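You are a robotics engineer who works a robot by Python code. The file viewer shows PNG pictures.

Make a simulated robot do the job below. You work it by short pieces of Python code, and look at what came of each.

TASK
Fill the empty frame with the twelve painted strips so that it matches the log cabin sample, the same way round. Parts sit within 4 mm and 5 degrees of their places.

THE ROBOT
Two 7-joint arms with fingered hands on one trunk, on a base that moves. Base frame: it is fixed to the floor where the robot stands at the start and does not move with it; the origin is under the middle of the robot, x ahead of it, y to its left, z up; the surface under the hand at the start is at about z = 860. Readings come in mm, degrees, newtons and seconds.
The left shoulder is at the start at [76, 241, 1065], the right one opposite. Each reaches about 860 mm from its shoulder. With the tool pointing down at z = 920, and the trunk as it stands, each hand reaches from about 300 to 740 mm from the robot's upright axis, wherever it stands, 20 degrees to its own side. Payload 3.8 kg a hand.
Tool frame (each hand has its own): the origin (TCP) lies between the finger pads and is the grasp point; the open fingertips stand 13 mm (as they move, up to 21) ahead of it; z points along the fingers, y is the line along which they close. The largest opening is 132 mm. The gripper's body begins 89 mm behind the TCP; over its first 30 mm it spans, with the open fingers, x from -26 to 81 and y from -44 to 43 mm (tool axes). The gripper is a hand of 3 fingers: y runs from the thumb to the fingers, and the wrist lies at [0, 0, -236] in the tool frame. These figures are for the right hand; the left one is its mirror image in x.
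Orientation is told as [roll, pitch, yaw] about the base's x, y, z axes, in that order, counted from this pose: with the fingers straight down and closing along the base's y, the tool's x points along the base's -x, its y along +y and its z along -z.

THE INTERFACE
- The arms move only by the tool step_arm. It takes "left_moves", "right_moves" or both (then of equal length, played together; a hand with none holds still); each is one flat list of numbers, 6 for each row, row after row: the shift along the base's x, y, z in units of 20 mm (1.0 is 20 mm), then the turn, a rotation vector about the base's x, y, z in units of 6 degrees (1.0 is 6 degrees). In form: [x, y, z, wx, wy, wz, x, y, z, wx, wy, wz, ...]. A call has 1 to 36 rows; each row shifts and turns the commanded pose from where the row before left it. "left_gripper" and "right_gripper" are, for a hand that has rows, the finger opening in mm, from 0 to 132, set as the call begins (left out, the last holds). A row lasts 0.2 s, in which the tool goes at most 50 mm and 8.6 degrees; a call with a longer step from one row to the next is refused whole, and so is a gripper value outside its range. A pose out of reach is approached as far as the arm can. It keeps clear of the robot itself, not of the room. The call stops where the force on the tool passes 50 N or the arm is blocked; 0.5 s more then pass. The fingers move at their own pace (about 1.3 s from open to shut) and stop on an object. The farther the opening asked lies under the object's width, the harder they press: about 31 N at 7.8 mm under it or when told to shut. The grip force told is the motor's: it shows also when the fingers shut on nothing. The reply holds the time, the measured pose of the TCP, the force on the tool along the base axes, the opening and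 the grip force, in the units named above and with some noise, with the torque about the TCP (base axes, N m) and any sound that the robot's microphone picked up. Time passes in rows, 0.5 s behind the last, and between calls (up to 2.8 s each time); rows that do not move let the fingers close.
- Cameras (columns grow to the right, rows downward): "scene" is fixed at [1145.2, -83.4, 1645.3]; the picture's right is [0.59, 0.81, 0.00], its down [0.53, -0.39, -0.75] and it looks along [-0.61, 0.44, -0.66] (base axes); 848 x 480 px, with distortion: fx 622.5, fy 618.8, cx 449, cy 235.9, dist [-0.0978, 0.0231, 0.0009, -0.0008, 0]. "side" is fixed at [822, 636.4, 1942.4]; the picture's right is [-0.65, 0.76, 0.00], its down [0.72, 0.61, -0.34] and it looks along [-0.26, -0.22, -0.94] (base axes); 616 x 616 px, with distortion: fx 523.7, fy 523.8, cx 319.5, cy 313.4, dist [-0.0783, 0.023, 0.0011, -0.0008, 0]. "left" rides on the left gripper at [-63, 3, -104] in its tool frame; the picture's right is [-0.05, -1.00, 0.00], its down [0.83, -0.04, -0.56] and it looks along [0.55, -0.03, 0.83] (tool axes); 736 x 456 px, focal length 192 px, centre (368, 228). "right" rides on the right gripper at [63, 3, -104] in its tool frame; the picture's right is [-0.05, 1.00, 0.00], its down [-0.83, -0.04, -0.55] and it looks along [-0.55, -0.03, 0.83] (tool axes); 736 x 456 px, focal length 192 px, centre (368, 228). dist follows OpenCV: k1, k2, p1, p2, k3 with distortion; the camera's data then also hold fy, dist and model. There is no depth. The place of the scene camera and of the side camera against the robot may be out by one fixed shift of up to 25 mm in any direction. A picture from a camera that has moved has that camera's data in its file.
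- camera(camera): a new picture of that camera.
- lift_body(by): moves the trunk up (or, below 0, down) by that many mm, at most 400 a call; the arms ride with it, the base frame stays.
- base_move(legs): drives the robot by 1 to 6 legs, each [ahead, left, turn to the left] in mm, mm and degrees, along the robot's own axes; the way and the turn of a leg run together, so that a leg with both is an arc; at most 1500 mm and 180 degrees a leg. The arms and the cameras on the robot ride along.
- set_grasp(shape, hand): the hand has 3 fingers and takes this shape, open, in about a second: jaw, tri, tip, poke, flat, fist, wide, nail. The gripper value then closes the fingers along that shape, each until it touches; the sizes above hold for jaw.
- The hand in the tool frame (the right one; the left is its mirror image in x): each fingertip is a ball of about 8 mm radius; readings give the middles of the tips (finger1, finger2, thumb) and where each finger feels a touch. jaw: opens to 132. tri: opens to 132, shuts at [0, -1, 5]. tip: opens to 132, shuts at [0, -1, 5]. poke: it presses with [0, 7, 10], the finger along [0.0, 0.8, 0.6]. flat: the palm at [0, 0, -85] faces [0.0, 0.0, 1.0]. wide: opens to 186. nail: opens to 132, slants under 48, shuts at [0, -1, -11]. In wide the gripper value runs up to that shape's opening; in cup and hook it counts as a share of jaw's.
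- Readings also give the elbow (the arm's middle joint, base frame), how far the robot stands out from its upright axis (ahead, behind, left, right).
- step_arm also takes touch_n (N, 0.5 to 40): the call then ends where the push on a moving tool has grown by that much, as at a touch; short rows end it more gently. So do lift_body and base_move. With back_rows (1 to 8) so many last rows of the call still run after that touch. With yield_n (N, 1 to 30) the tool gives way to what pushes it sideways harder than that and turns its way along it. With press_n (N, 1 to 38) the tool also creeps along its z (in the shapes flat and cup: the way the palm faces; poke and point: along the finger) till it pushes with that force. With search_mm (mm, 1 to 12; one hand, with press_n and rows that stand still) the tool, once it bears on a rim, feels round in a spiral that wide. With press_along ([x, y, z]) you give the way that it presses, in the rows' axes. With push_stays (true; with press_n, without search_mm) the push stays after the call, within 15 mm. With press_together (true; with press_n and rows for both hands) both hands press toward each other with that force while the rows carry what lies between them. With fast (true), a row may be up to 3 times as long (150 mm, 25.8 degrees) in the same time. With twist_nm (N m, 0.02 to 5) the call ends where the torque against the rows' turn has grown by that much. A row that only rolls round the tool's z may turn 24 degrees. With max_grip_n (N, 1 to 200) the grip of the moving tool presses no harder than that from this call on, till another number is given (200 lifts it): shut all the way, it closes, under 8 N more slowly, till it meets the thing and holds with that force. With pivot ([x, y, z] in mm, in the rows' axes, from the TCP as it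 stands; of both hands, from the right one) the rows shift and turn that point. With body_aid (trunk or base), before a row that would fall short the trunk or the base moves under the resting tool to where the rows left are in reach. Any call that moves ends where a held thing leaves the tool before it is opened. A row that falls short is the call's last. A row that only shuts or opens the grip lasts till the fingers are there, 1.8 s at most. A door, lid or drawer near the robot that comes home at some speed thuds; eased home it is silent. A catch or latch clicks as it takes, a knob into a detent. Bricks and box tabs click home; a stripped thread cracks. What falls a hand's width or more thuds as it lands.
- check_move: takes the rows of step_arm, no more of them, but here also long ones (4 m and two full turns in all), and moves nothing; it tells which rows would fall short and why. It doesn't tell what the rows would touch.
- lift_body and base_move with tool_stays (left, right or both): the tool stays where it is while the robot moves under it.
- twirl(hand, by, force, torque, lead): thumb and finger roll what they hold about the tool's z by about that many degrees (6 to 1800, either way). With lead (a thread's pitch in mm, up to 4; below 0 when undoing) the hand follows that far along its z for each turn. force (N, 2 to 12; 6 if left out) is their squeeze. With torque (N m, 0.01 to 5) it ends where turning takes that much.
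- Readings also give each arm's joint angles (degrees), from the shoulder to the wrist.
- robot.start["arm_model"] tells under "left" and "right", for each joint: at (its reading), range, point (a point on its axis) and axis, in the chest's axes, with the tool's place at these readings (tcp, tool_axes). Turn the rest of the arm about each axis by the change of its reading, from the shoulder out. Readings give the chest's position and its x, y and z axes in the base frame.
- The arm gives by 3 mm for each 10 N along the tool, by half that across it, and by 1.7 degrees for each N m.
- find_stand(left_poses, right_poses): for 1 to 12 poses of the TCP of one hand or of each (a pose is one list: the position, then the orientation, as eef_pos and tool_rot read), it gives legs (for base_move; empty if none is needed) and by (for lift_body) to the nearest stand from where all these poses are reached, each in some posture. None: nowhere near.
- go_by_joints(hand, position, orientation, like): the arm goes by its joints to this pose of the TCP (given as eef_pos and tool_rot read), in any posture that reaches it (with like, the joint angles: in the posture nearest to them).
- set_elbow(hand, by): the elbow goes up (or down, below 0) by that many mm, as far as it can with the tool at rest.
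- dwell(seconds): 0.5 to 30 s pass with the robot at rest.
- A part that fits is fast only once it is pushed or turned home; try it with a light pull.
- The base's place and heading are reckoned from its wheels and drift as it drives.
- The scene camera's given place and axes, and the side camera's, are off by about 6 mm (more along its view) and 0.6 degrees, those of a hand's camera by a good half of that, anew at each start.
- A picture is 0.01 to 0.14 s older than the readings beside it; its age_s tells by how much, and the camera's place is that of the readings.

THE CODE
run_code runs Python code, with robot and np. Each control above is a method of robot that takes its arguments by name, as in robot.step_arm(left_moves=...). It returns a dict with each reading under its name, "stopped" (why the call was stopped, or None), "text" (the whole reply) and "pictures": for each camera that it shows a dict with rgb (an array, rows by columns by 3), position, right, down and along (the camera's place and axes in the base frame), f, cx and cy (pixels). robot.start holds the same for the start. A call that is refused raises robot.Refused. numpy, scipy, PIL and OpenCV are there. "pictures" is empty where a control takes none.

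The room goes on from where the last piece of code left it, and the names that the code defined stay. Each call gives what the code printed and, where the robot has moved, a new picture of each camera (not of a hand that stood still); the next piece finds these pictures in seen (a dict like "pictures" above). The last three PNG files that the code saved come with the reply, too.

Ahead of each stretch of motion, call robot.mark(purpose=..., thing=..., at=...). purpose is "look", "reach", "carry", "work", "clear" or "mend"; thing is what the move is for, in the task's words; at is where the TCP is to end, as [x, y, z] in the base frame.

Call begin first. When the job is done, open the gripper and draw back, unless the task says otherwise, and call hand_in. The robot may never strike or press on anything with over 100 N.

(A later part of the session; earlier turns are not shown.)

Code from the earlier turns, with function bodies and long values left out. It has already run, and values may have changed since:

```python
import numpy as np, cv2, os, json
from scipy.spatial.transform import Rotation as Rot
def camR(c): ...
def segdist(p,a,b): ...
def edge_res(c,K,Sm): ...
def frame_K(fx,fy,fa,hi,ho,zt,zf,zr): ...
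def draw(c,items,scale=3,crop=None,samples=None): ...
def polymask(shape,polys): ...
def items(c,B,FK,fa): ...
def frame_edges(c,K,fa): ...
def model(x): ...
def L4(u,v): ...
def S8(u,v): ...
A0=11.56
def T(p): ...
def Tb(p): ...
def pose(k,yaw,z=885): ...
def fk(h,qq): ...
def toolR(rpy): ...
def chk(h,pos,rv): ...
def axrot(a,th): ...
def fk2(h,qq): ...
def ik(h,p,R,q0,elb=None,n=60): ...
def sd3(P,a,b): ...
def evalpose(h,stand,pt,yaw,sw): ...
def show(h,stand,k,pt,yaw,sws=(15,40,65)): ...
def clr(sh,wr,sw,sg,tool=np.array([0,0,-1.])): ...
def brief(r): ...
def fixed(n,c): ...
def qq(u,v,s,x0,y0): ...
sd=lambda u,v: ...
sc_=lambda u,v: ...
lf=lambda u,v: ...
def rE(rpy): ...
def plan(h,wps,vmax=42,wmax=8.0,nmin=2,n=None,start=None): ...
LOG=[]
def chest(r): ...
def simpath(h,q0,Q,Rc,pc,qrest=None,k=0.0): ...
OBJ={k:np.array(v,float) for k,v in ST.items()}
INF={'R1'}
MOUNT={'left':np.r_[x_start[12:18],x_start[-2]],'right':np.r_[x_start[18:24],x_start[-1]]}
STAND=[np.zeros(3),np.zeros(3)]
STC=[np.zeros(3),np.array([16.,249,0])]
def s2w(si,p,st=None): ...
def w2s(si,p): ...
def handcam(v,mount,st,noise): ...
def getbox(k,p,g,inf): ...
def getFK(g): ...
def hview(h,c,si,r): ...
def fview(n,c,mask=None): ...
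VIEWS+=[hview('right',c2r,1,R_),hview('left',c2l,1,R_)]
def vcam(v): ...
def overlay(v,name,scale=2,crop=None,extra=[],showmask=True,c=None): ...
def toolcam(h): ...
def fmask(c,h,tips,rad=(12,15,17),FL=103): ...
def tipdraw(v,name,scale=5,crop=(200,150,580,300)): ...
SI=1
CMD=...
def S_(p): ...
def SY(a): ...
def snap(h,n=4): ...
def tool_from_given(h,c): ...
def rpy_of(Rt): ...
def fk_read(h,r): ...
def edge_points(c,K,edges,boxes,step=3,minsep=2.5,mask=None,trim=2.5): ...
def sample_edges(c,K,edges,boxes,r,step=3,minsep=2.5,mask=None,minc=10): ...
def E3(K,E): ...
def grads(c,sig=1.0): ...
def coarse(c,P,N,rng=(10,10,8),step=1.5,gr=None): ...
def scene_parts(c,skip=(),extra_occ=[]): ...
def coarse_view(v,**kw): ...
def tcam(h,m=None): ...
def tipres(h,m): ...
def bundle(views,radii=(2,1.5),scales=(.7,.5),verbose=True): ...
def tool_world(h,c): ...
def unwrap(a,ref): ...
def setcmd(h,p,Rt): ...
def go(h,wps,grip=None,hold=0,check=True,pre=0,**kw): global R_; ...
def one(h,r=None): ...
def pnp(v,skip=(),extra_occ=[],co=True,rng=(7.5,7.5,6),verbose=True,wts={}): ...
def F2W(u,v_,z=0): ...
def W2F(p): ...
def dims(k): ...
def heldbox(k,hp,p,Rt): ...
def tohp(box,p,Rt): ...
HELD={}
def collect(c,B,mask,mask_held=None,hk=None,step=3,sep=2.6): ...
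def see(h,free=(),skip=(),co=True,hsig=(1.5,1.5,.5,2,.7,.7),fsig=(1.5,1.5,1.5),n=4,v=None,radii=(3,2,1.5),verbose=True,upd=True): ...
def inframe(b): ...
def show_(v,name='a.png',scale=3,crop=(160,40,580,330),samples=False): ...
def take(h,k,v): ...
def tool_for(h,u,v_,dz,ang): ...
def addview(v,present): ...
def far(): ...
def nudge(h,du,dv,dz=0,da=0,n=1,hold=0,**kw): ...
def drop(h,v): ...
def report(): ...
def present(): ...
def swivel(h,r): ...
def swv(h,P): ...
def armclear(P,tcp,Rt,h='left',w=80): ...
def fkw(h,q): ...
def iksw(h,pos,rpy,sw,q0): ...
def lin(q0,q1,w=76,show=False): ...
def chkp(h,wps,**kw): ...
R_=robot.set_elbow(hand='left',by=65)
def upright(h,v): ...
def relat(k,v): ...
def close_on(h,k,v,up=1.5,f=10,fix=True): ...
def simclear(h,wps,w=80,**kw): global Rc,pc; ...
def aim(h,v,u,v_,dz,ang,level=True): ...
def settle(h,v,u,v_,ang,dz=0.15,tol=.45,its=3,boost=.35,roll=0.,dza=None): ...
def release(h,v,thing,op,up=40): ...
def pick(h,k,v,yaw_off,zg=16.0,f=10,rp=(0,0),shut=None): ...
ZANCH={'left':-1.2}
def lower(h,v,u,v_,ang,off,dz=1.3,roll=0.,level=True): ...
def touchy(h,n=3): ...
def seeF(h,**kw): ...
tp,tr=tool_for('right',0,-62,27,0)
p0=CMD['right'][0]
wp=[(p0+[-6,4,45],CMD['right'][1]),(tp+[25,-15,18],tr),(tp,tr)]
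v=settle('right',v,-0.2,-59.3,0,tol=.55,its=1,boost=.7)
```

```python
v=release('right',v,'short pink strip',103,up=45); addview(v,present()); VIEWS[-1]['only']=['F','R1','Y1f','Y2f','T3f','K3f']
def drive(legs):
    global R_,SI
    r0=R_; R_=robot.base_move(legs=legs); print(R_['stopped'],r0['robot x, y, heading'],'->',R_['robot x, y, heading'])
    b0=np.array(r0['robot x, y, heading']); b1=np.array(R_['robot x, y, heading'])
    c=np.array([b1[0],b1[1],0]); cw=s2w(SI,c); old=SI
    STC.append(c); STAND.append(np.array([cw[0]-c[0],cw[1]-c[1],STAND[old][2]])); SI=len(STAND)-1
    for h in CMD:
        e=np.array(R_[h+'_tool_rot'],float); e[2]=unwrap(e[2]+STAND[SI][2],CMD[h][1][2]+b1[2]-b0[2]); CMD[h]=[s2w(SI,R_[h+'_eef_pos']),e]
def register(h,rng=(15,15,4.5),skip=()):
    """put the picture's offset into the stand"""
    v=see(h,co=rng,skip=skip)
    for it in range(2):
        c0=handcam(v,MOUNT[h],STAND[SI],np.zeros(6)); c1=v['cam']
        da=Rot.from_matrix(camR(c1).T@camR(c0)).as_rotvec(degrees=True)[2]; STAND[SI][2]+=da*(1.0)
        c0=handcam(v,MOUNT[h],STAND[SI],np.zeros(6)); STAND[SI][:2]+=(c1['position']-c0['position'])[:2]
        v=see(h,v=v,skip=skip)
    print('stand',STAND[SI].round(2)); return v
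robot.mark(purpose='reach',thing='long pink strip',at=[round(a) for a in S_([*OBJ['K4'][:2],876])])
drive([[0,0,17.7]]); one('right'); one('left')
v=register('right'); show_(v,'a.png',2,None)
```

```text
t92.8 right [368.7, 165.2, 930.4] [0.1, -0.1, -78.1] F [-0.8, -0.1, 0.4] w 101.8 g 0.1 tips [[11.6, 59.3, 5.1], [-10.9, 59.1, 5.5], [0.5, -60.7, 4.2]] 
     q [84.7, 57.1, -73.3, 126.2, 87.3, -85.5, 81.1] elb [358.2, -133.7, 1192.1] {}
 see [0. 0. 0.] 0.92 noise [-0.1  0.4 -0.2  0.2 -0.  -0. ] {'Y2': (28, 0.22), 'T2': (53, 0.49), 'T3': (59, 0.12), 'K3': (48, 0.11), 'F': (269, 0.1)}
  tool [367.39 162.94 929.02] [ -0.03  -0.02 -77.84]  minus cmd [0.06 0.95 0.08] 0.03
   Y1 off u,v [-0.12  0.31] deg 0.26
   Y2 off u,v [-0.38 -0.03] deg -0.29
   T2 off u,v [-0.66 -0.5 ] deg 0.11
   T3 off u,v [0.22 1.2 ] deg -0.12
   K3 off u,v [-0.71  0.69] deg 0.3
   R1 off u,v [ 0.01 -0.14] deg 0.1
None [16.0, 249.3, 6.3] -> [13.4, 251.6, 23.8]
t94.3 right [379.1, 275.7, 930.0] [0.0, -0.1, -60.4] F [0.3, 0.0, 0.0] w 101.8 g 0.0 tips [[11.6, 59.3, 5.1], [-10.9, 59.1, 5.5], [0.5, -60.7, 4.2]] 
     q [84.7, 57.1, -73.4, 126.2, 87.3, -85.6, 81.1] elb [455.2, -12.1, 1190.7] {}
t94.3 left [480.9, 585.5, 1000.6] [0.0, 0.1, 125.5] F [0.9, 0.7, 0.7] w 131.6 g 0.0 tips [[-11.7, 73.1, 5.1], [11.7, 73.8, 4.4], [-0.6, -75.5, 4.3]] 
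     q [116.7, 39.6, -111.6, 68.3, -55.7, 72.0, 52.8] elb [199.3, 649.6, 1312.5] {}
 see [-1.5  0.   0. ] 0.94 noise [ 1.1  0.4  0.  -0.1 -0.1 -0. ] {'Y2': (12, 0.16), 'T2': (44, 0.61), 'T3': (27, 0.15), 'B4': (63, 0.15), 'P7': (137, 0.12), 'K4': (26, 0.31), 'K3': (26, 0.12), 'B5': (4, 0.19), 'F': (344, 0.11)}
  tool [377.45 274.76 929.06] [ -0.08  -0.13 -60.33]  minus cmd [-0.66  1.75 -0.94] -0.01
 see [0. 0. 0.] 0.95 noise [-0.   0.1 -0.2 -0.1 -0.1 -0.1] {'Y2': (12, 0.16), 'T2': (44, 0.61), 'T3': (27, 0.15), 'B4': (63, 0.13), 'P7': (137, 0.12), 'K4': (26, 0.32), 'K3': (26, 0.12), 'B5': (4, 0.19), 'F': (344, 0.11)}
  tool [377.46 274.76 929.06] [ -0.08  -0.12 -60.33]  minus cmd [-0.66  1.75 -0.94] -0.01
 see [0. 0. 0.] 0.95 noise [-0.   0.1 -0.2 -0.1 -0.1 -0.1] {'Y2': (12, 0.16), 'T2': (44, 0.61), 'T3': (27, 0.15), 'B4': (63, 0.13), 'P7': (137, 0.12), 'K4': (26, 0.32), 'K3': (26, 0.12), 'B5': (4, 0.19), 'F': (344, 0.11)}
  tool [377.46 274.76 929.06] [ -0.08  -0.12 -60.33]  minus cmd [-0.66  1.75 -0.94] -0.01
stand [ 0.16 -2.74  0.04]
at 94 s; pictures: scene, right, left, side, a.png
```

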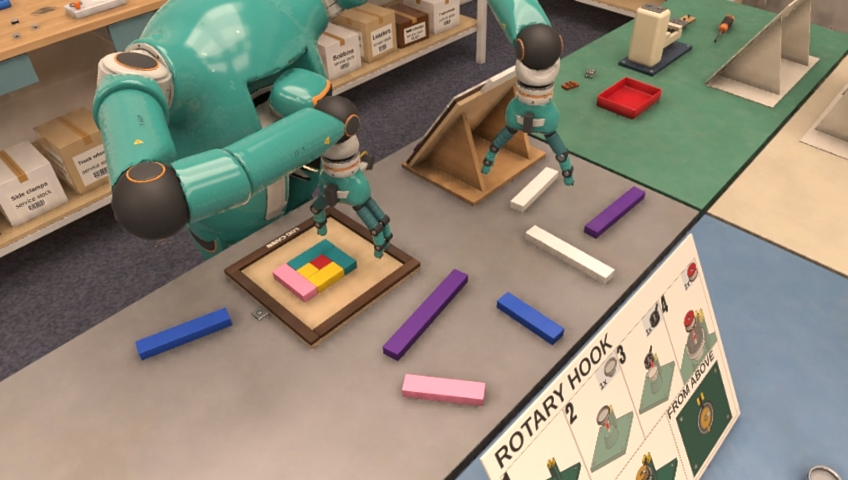

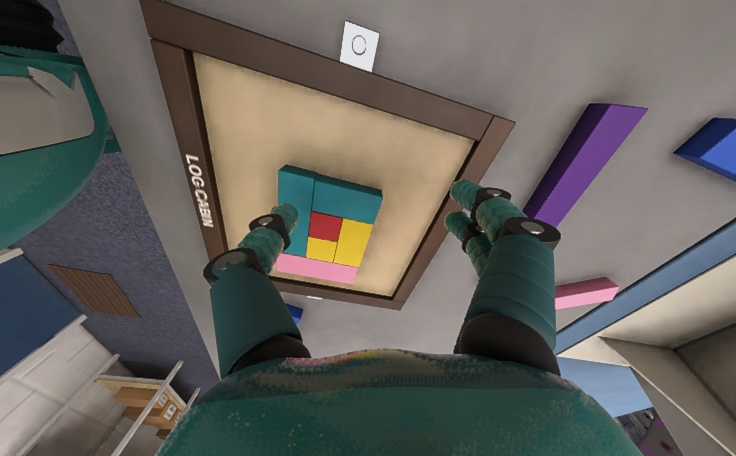

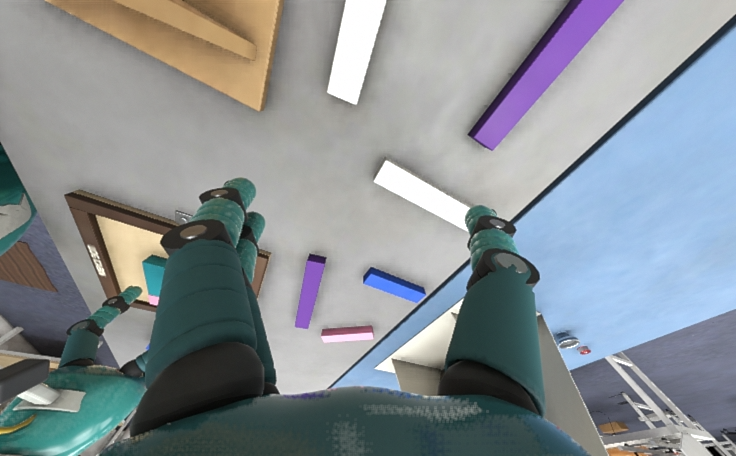

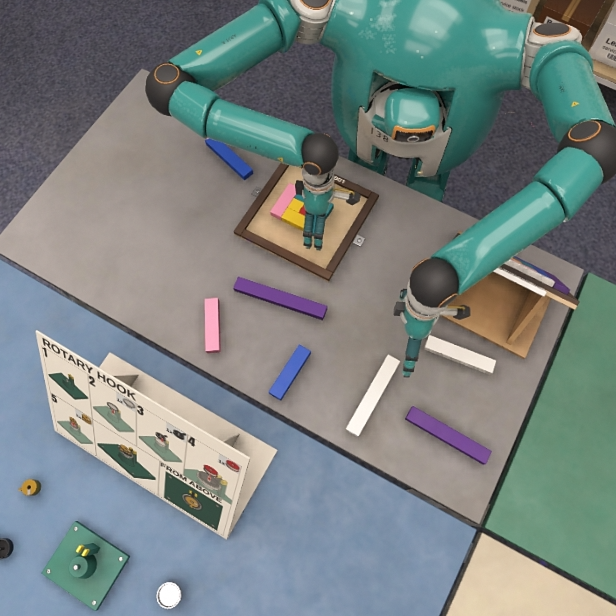

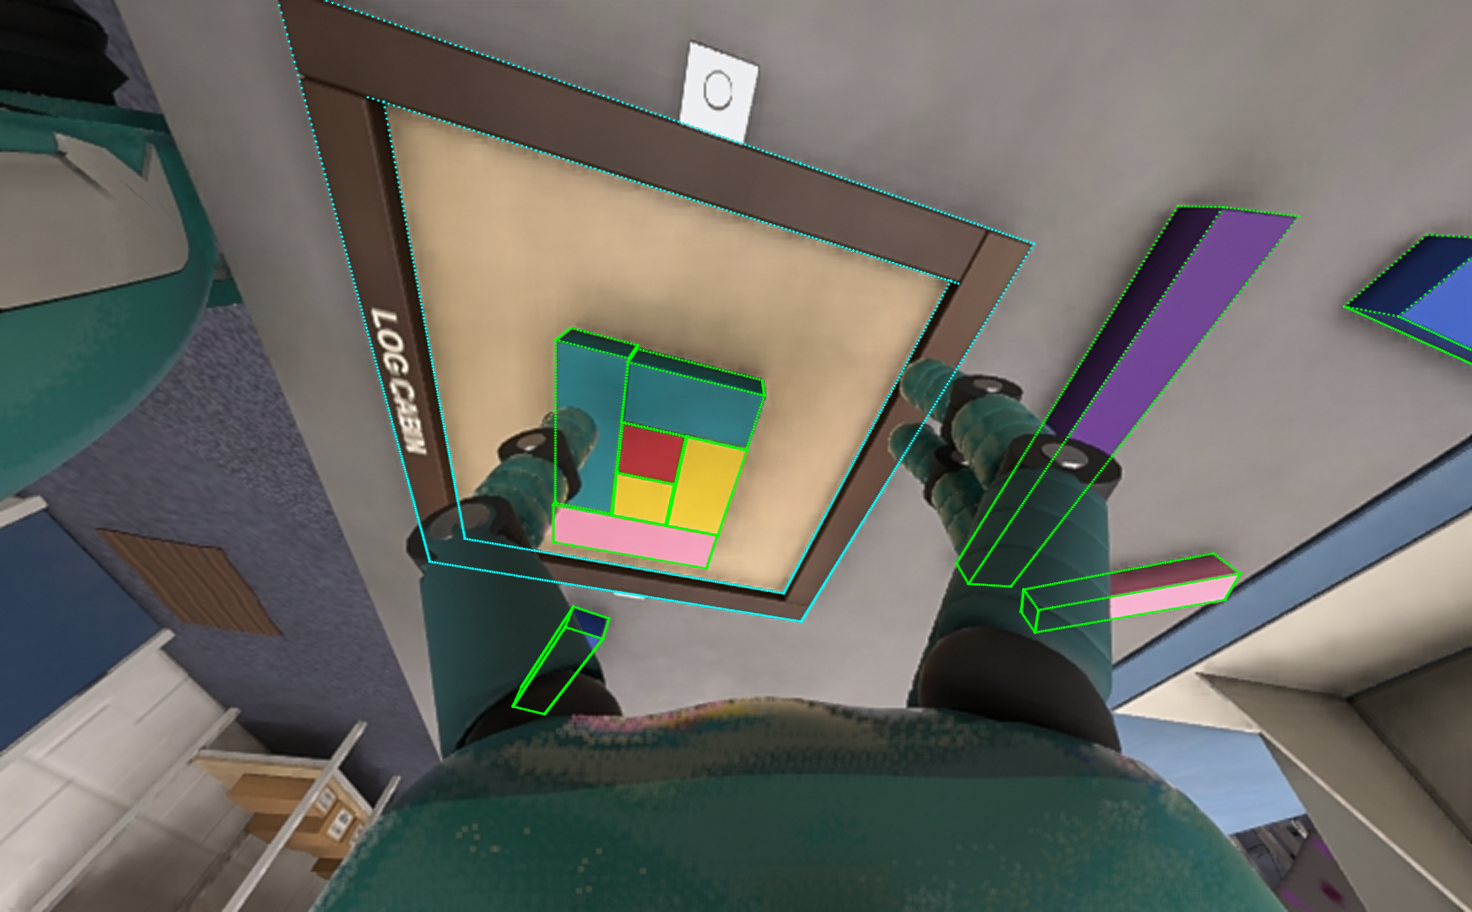

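```python
v=see('right',v=v,free=['T2','T3','Y2','K3'],skip=far(),fsig=(.7,.7,.5)); report(); upright('right',v)
tp=np.r_[OBJ['K4'][:2],920]; yaw=OBJ['K4'][2]-90; p0=CMD['right'][0]
wp=[((p0+tp)/2+[0,0,14],[0,0,(yaw+CMD['right'][1][2])/2]),(tp,[0,0,yaw])]
print(chkp('right',wp+[(tp-[0,0,45],[0,0,yaw])]))
r=go('right',wp,grip=132); one('right')
v=see('right',free=['K4']); print('K4 in tool',relat('K4',v))
assert abs(relat('K4',v)[0])<5
v=pick('right','K4',v,-90,f=7,zg=15.6); ZANCH['right']=HELD['right'][1][2]; show_(v,'b.png',4,(220,140,520,290))
```

```text
see [0. 0. 0.] 0.95 noise [-0.4  0.2 -0.3 -0.1  0.  -0.1] {'Y2': (12, 0.02), 'T2': (45, 0.09), 'T3': (27, 0.03), 'K3': (26, 0.11), 'F': (344, 0.09)}
  tool [377.31 274.78 929.16] [  0.    -0.11 -60.28]  minus cmd [-0.81  1.76 -0.84] 0.04
   Y1 off u,v [-0.12  0.31] deg 0.26
   Y2 off u,v [-0.55 -0.03] deg -0.24
   T2 off u,v [-0.21  0.09] deg 0.05
   T3 off u,v [0.32 1.2 ] deg -0.1
   K3 off u,v [-1.   0.6] deg 0.23
   R1 off u,v [ 0.01 -0.14] deg 0.1
every row is in reach
t96.8 right [694.0, 245.1, 920.5] [-0.2, 0.0, -44.5] F [-0.5, -0.3, -0.1] w 132.1 g 0.0 tips [[12.1, 74.3, 5.0], [-12.4, 74.2, 4.5], [0.2, -75.0, 3.9]] 
     q [86.7, 44.7, -71.9, 47.5, 89.8, -86.6, -1.3] elb [461.0, 59.1, 1175.6] {}
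 see [1.5 0.  0. ] 0.88 noise [-0.9 -0.6 -0.6  0.   0.1 -0.1] {'P7': (136, 0.11), 'K4': (150, 0.13), 'F': (100, 0.34)}
  tool [692.37 242.6  920.03] [ -0.2   -0.05 -44.25]  minus cmd [-1.66  0.28  0.03] 0.18
K4 in tool [-1.19  1.25 43.35 89.92 -0.2   0.05]
K4 in tool [ 1.14 -1.11 -1.74 89.9   0.31 -0.02] over table 15.19
t99.2 right [696.0, 242.5, 875.8] [0.2, 0.0, -44.5] F [-0.2, 0.3, -0.8] w 119.8 g 7.3 tips [[11.7, 66.2, 5.5], [-11.3, 65.6, 5.9], [-0.7, -66.7, 5.3]] 
     q [83.1, 41.9, -71.7, 44.1, 88.1, -82.4, -2.9] elb [459.1, 65.2, 1153.3] {'right_touch': [[11.9, 59.6, 3.1], [-11.7, 60.0, 3.7], [-0.6, -58.9, 1.7]]}
 see [ 1.5 -1.5 -1.5] 0.94 noise [-0.9 -1.1 -1.4  0.1  0.  -0.1] {'P7': (152, 0.1), 'K4': (161, 0.19)}
  tool [695.07 243.23 875.06] [  0.24   0.05 -44.34]  minus cmd [-0.05 -0.17  0.12] 0.06
  held [-0.04  0.26 -1.57 89.95  0.21 -0.07] | in frame [338.47 -44.55  -8.68  34.11  -0.03  -0.02]
at 99 s; pictures: scene, right, side, b.png
```

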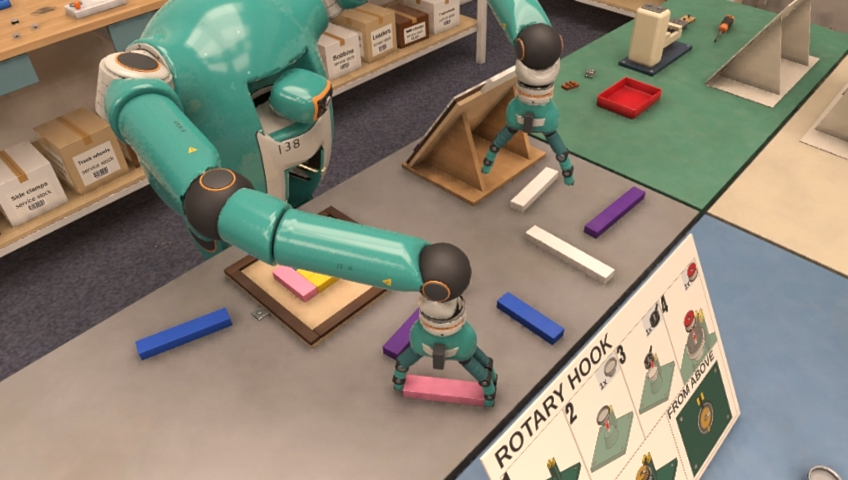

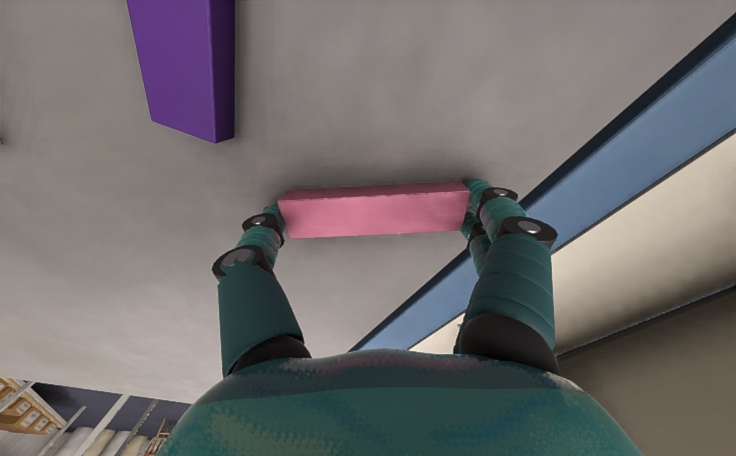

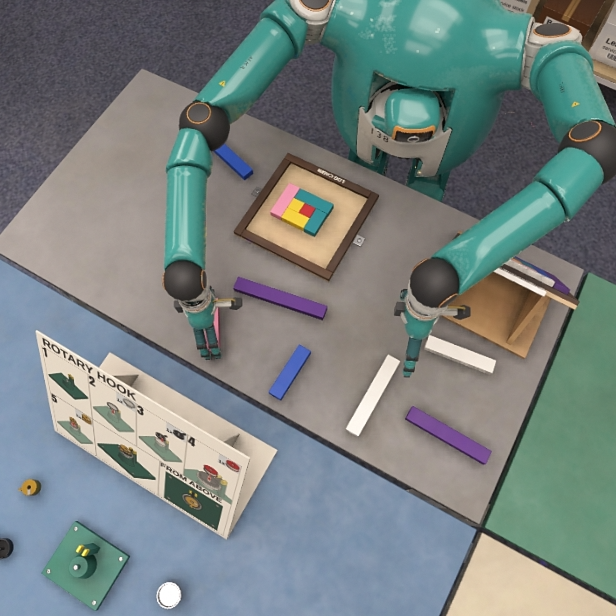

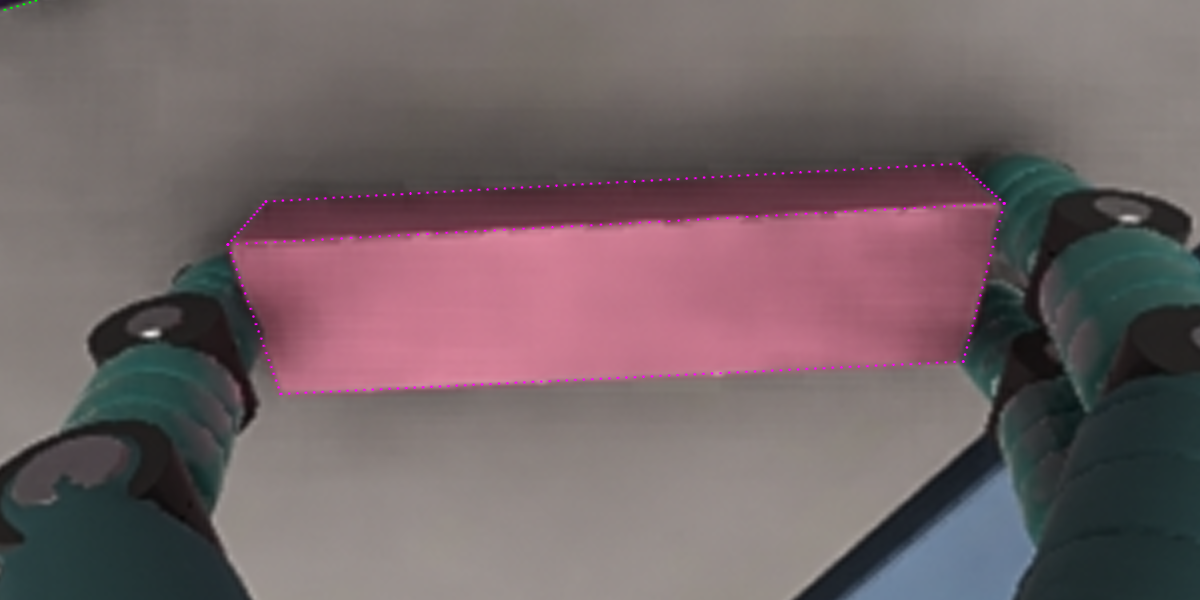

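```python
upright('right',v); tool_for.rp=(0,0); tool_for.ref=11
tp,tr=tool_for('right',62,-14.8,27,90); p0=CMD['right'][0]
wp=[(p0+[-8,0,42],CMD['right'][1]+[0,0,1]),(tp+[35,2,18],tr-[0,0,4]),(tp,tr)]
robot.mark(purpose='carry',thing='long pink strip',at=[round(a) for a in S_(tp-[0,0,27])])
r=go('right',wp); one('right')
v=seeF('right'); show_(v,'b.png',4,(220,70,520,290))
f=inframe(v['B']['K4']); assert abs(f[4])<1.5 and abs(f[0]-62)<5
v=lower('right',v,59.4,-14.8,90,(1.9,0))
v=settle('right',v,59.3,-14.8,90,tol=.55,its=1,boost=.35); show_(v,'a.png',4,(220,70,520,290))
```

```text
t101.7 right [418.8, 216.9, 912.9] [0.0, 0.0, 11.4] F [-0.4, -0.4, 0.1] w 118.3 g 7.3 tips [[11.7, 66.2, 5.5], [-11.3, 65.6, 5.9], [-0.2, -66.6, 5.0]] 
     q [78.1, 68.4, -72.1, 126.4, 85.8, -82.5, -2.5] elb [438.7, -79.0, 1191.8] {'right_touch': [[11.8, 60.8, 4.3], [-12.2, 60.2, 3.9], [1.0, -58.8, 2.1]]}
 see [1.5 1.5 0. ] 0.94 noise [-1.6 -1.2 -1.  -0.   0.1  0. ] {'Y2': (24, 0.19), 'T2': (44, 0.14), 'T3': (42, 0.11), 'K3': (74, 0.38), 'K4': (159, 0.27), 'F': (226, 0.14)}
  tool [416.76 216.06 912.66] [ 0.14  0.07 11.53]  minus cmd [-1.68 -1.13  1.92] -0.02
  held [-0.44  0.33 -1.66 90.03  0.28 -0.01] | in frame [ 60.53 -15.52  29.01   0.07   0.14   0.06]
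t103.2 right [420.0, 219.9, 884.1] [-0.3, 0.0, 11.4] F [1.0, 0.9, 0.2] w 118.2 g 6.7 tips [[11.7, 66.2, 5.5], [-11.3, 65.6, 5.9], [-0.2, -66.6, 5.0]] 
     q [76.4, 66.6, -75.1, 124.9, 81.7, -80.1, -2.2] elb [437.5, -72.7, 1178.8] {'right_touch': [[12.1, 60.2, 3.9], [-11.9, 60.6, 4.0], [0.0, -58.9, 1.6]]}
 see [0. 0. 0.] 0.94 noise [-0.3 -0.9 -0.6 -0.1  0.   0. ] {'Y2': (31, 0.15), 'T2': (54, 0.09), 'T3': (35, 0.38), 'K3': (70, 0.42), 'R1': (4, 0.11), 'K4': (112, 0.13), 'F': (270, 0.19)}
  tool [418.63 217.51 883.88] [-0.2  -0.09 11.53]  minus cmd [ 1.25  0.59 -1.07] 0.07
  held [-0.52  0.31 -1.61 89.84  0.4  -0.01] | in frame [ 62.73 -14.48   0.19  -0.13   0.6   -0.1 ]
  nudge [-3.78 -0.67 -0.04] 0.13
   F [0.4, 0.2, -0.1] None
 see [1.5 0.  1.5] 0.84 noise [-0.8 -1.8 -0.1  0.   0.1 -0. ] {'T2': (37, 0.17), 'T3': (41, 0.31), 'K3': (62, 0.38), 'R1': (2, 0.49), 'K4': (67, 0.23), 'F': (270, 0.14)}
  tool [415.62 216.18 883.78] [-0.16 -0.08 11.43]  minus cmd [ 0.57  0.09 -0.06] -0.1
  held [-0.63  0.37 -1.61 89.63  0.49 -0.  ] | in frame [ 59.63 -15.11   0.08  -0.43   0.66  -0.08]
at 104 s; pictures: scene, right, side, b.png, a.png
```

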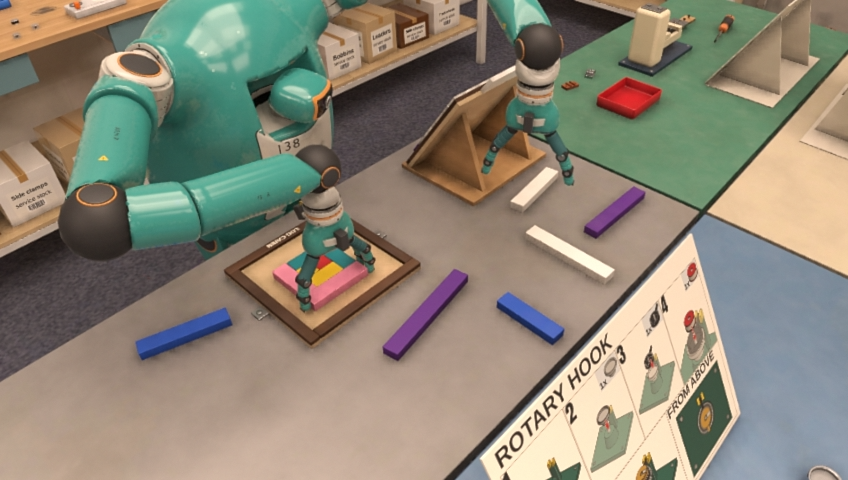

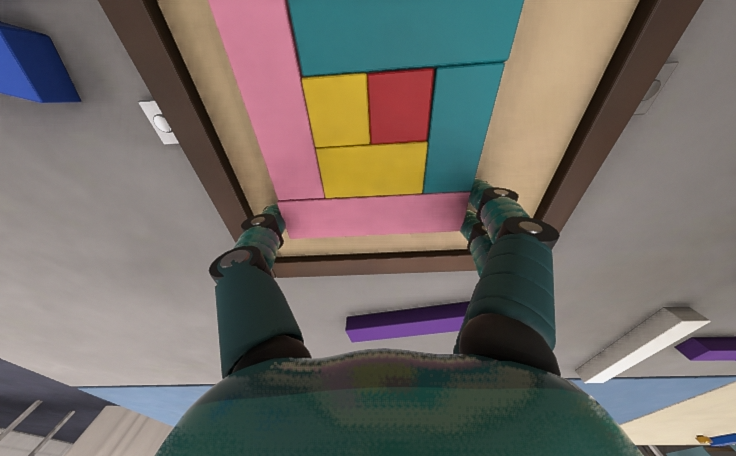

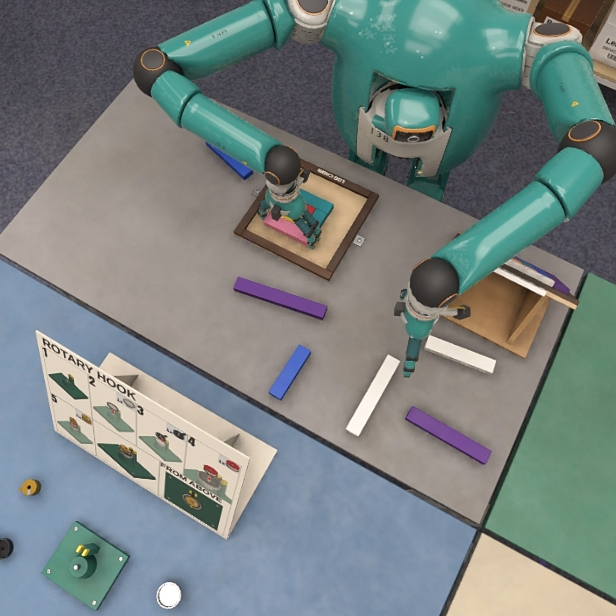

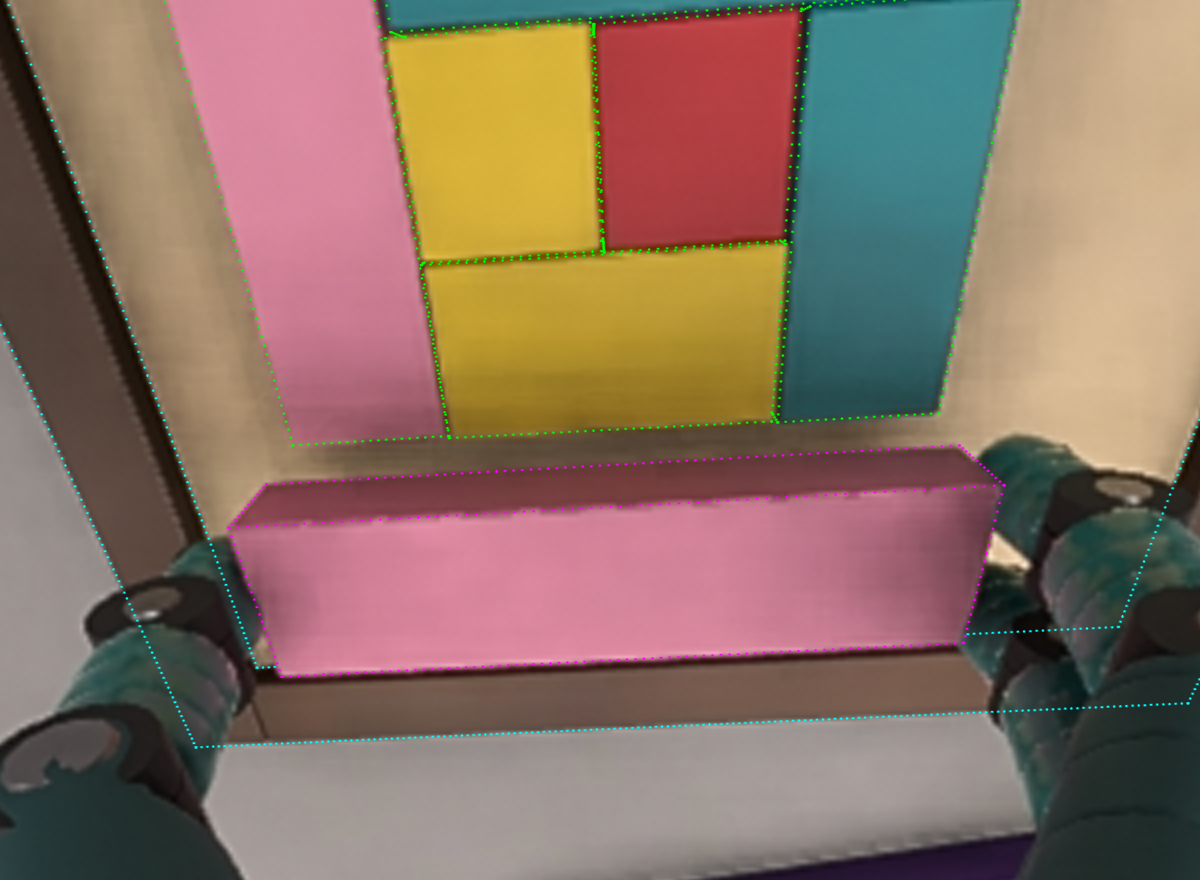

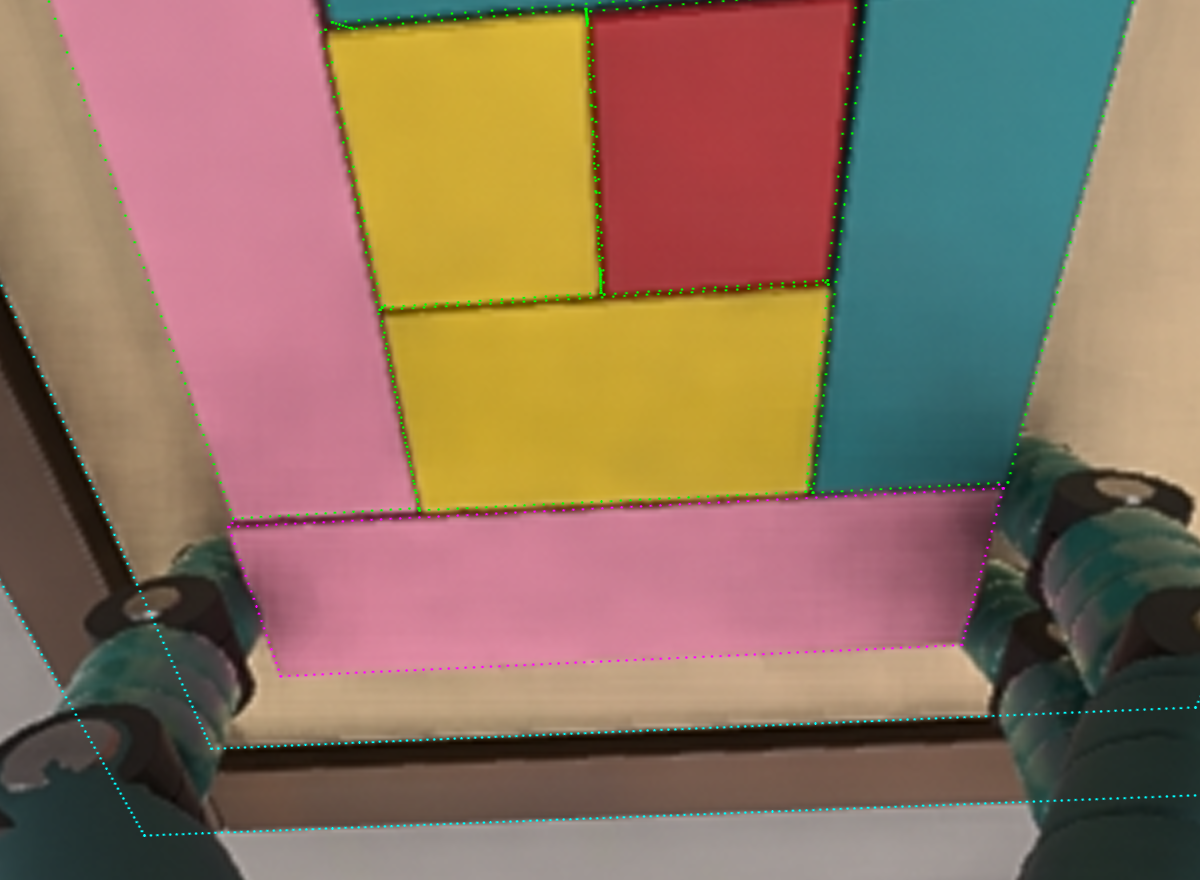

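```python
v=release('right',v,'long pink strip',132,up=55); addview(v,present()); VIEWS[-1]['only']=['F','R1','Y1f','Y2f','T3f','K3f','K4f']
robot.mark(purpose='reach',thing='short blue strip',at=[round(a) for a in S_([*OBJ['B4'][:2],876])])
drive([[0,0,-30.3]]); one('right'); one('left')
v=register('left',skip=[k for k in INF]); show_(v,'a.png',2,None)
print('base in table',T(s2w(SI,[*R_['robot x, y, heading'][:2],0])),R_['robot x, y, heading'][2]+STAND[SI][2]-A0)
```

```text
t106.1 right [416.0, 217.9, 939.3] [-0.3, -0.1, 11.4] F [0.6, 0.1, 0.7] w 130.7 g 0.1 tips [[12.5, 73.9, 6.2], [-12.1, 73.9, 6.5], [-0.1, -75.2, 4.0]] 
     q [81.2, 69.5, -70.8, 127.5, 89.4, -84.6, -1.8] elb [434.8, -78.9, 1204.1] {}
 see [ 0.   0.  -1.5] 0.91 noise [-0.1  0.9 -0.9  0.1  0.1  0.1] {'T2': (27, 0.13), 'T3': (70, 0.13), 'K4': (57, 0.15), 'K3': (58, 0.38), 'F': (270, 0.11)}
  tool [414.78 215.88 938.4 ] [-0.17 -0.11 11.48]  minus cmd [-0.85 -0.3  -0.38] 0.05
   Y1 off u,v [-0.12  0.31] deg 0.26
   Y2 off u,v [-0.55 -0.03] deg -0.24
   T2 off u,v [-0.21  0.09] deg 0.05
   T3 off u,v [0.32 1.2 ] deg -0.1
   K3 off u,v [-1.   0.6] deg 0.23
   K4 off u,v [-0.89 -0.37] deg 0.01
   R1 off u,v [ 0.01 -0.14] deg 0.1
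None [13.4, 251.6, 23.8] -> [14.2, 248.2, -5.9]
t108.1 right [346.1, 21.7, 939.8] [-0.3, -0.1, -18.5] F [0.1, -0.2, -0.8] w 130.7 g 0.0 tips [[12.5, 73.9, 6.2], [-12.1, 73.9, 6.5], [-0.1, -75.2, 4.0]] 
     q [81.1, 69.5, -70.8, 127.5, 89.4, -84.5, -1.8] elb [214.8, -246.9, 1205.6] {}
t108.1 left [585.0, 311.0, 1000.7] [0.1, 0.2, 95.8] F [-0.3, -0.7, -0.6] w 131.6 g 0.1 tips [[-11.7, 73.1, 5.1], [11.7, 73.8, 4.4], [-0.6, -75.5, 4.3]] 
     q [116.7, 39.6, -111.7, 68.2, -55.7, 72.0, 52.8] elb [371.2, 505.9, 1312.2] {}
 see [0.  0.  1.5] 0.88 noise [ 0.  -0.8  0.  -0.1  0.   0. ] {'B4': (104, 0.27), 'P7': (71, 0.11), 'F': (265, 0.22)}
  tool [ 584.75  308.81 1000.14] [-0.02  0.39 95.81]  minus cmd [-0.37  0.18 -0.56] -0.03
 see [0.  0.  1.5] 0.88 noise [-0.  -0.3  0.4 -0.1  0.   0. ] {'B4': (104, 0.27), 'P7': (71, 0.11), 'F': (265, 0.21)}
  tool [ 584.75  308.82 1000.15] [-0.02  0.4  95.81]  minus cmd [-0.37  0.19 -0.55] -0.03
 see [0.  0.  1.5] 0.87 noise [-0.  -0.3  0.4 -0.1  0.   0. ] {'B4': (104, 0.27), 'P7': (71, 0.11), 'F': (265, 0.21)}
  tool [ 584.75  308.82 1000.15] [-0.02  0.4  95.81]  minus cmd [-0.37  0.19 -0.55] -0.03
stand [-0.   -1.78  0.01]
base in table [[ 63.29106307 238.5758485    0.        ]] -17.451457946548487
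at 108 s; pictures: scene, right, left, side, a.png
```

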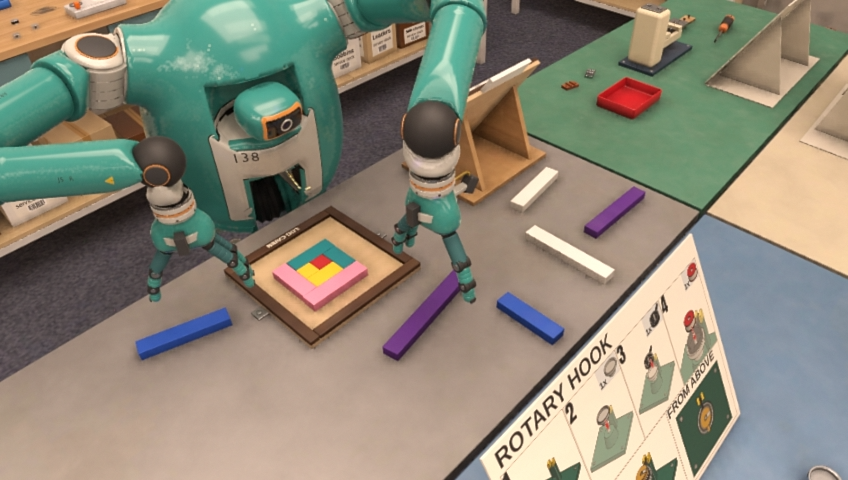

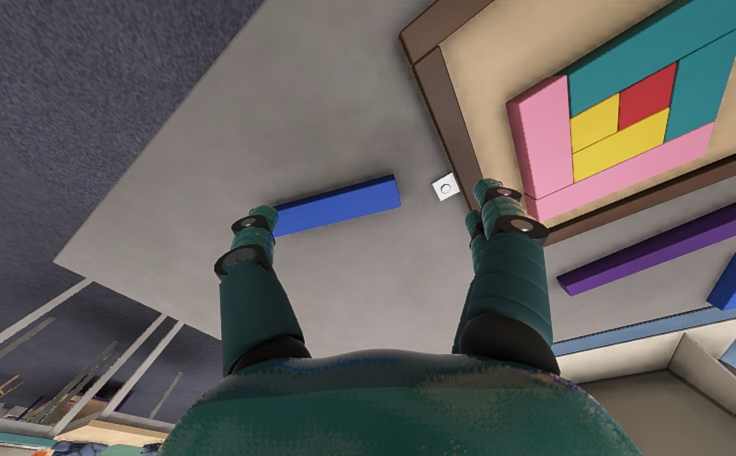

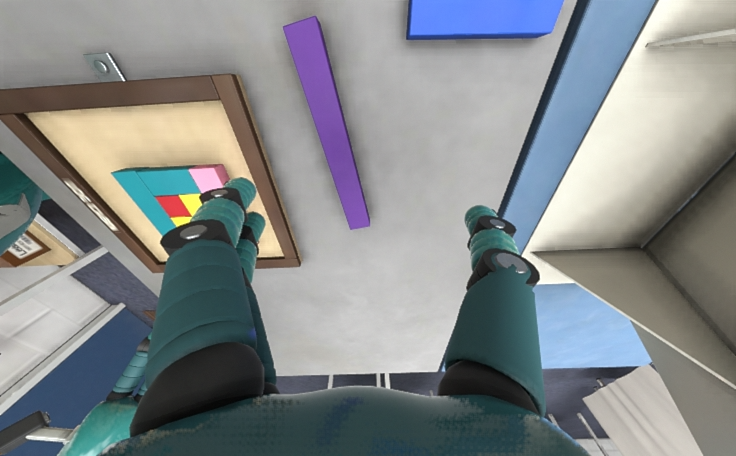

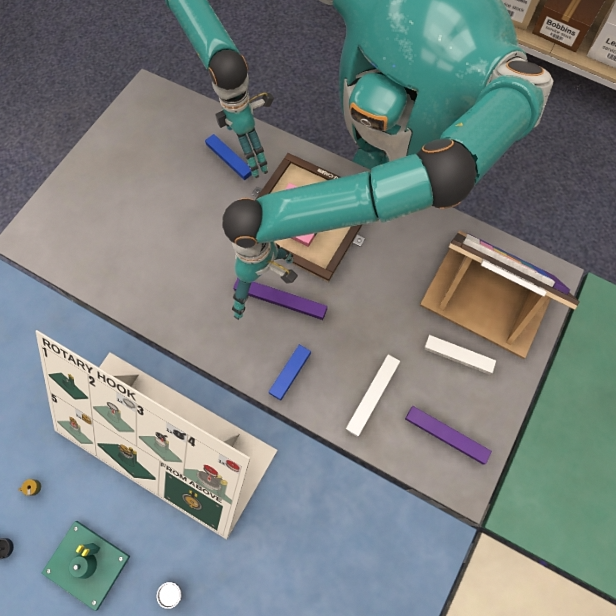

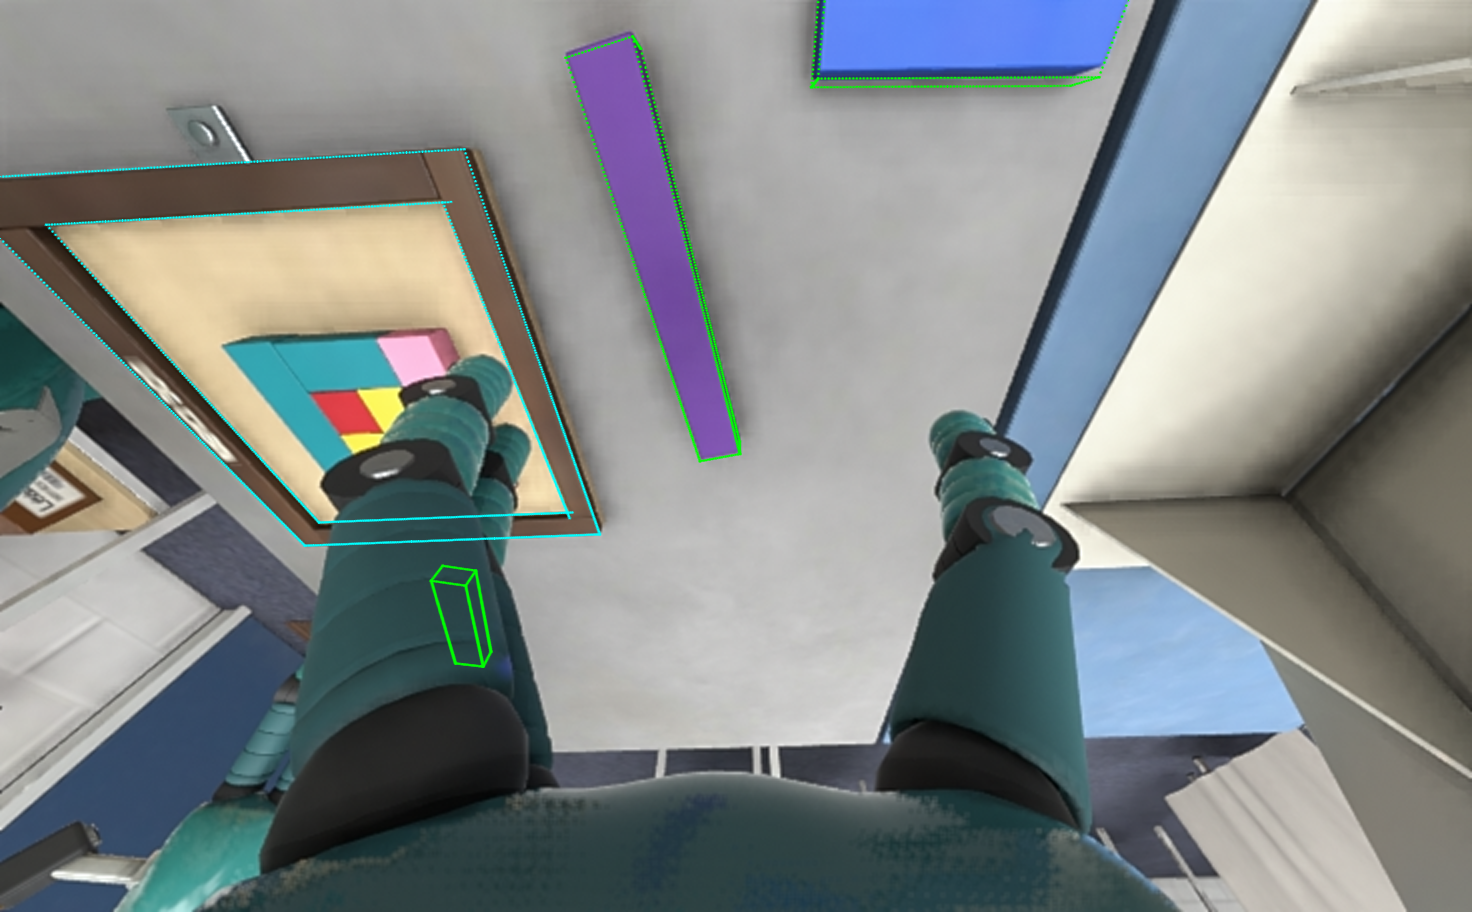

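```python
vr=register('right',rng=(12,12,3)); show_(vr,'b.png',2,None)
v=see('left',v=v,co=(6,6,3)); show_(v,'a.png',2,None)
```

```text
see [3. 3. 0.] 0.93 noise [-4.2 -1.1 -1.7  0.  -0.2  0.1] {'T2': (16, 0.08), 'T3': (99, 0.2), 'B4': (25, 0.24), 'P7': (135, 0.09), 'K4': (54, 0.32), 'K3': (97, 0.16), 'B5': (130, 0.07), 'F': (212, 0.16)}
  tool [343.28  19.62 938.44] [ -0.4   -0.17 -18.5 ]  minus cmd [-3.13  0.45 -1.36] -0.03
 see [0. 0. 0.] 0.95 noise [-0.   0.4 -0.7 -0.  -0.1 -0.1] {'T2': (16, 0.11), 'T3': (99, 0.19), 'B4': (25, 0.21), 'P7': (135, 0.08), 'K4': (54, 0.32), 'K3': (97, 0.17), 'B5': (130, 0.08), 'F': (212, 0.16)}
  tool [343.25  19.62 938.46] [ -0.41  -0.17 -18.51]  minus cmd [-3.16  0.45 -1.34] -0.04
 see [0. 0. 0.] 0.95 noise [-0.   0.5 -0.7 -0.  -0.1 -0.1] {'T2': (16, 0.12), 'T3': (99, 0.19), 'B4': (25, 0.21), 'P7': (135, 0.08), 'K4': (54, 0.32), 'K3': (97, 0.17), 'B5': (130, 0.09), 'F': (212, 0.16)}
  tool [343.24  19.62 938.47] [ -0.41  -0.17 -18.51]  minus cmd [-3.16  0.45 -1.33] -0.05
stand [-2.61 -3.97 -0.2 ]
 see [-3.  -3.   1.5] 0.9 noise [ 3.3 -1.7  0.4  0.1 -0.2  0.1] {'T2': (25, 0.11), 'T3': (33, 0.07), 'B4': (112, 0.16), 'P7': (74, 0.24), 'K4': (19, 0.27), 'F': (266, 0.15)}
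  tool [584.94 306.49 999.16] [ 0.1   0.22 95.38]  minus cmd [-0.18 -2.14 -1.54] -0.45
at 108 s; pictures: b.png, a.png
```

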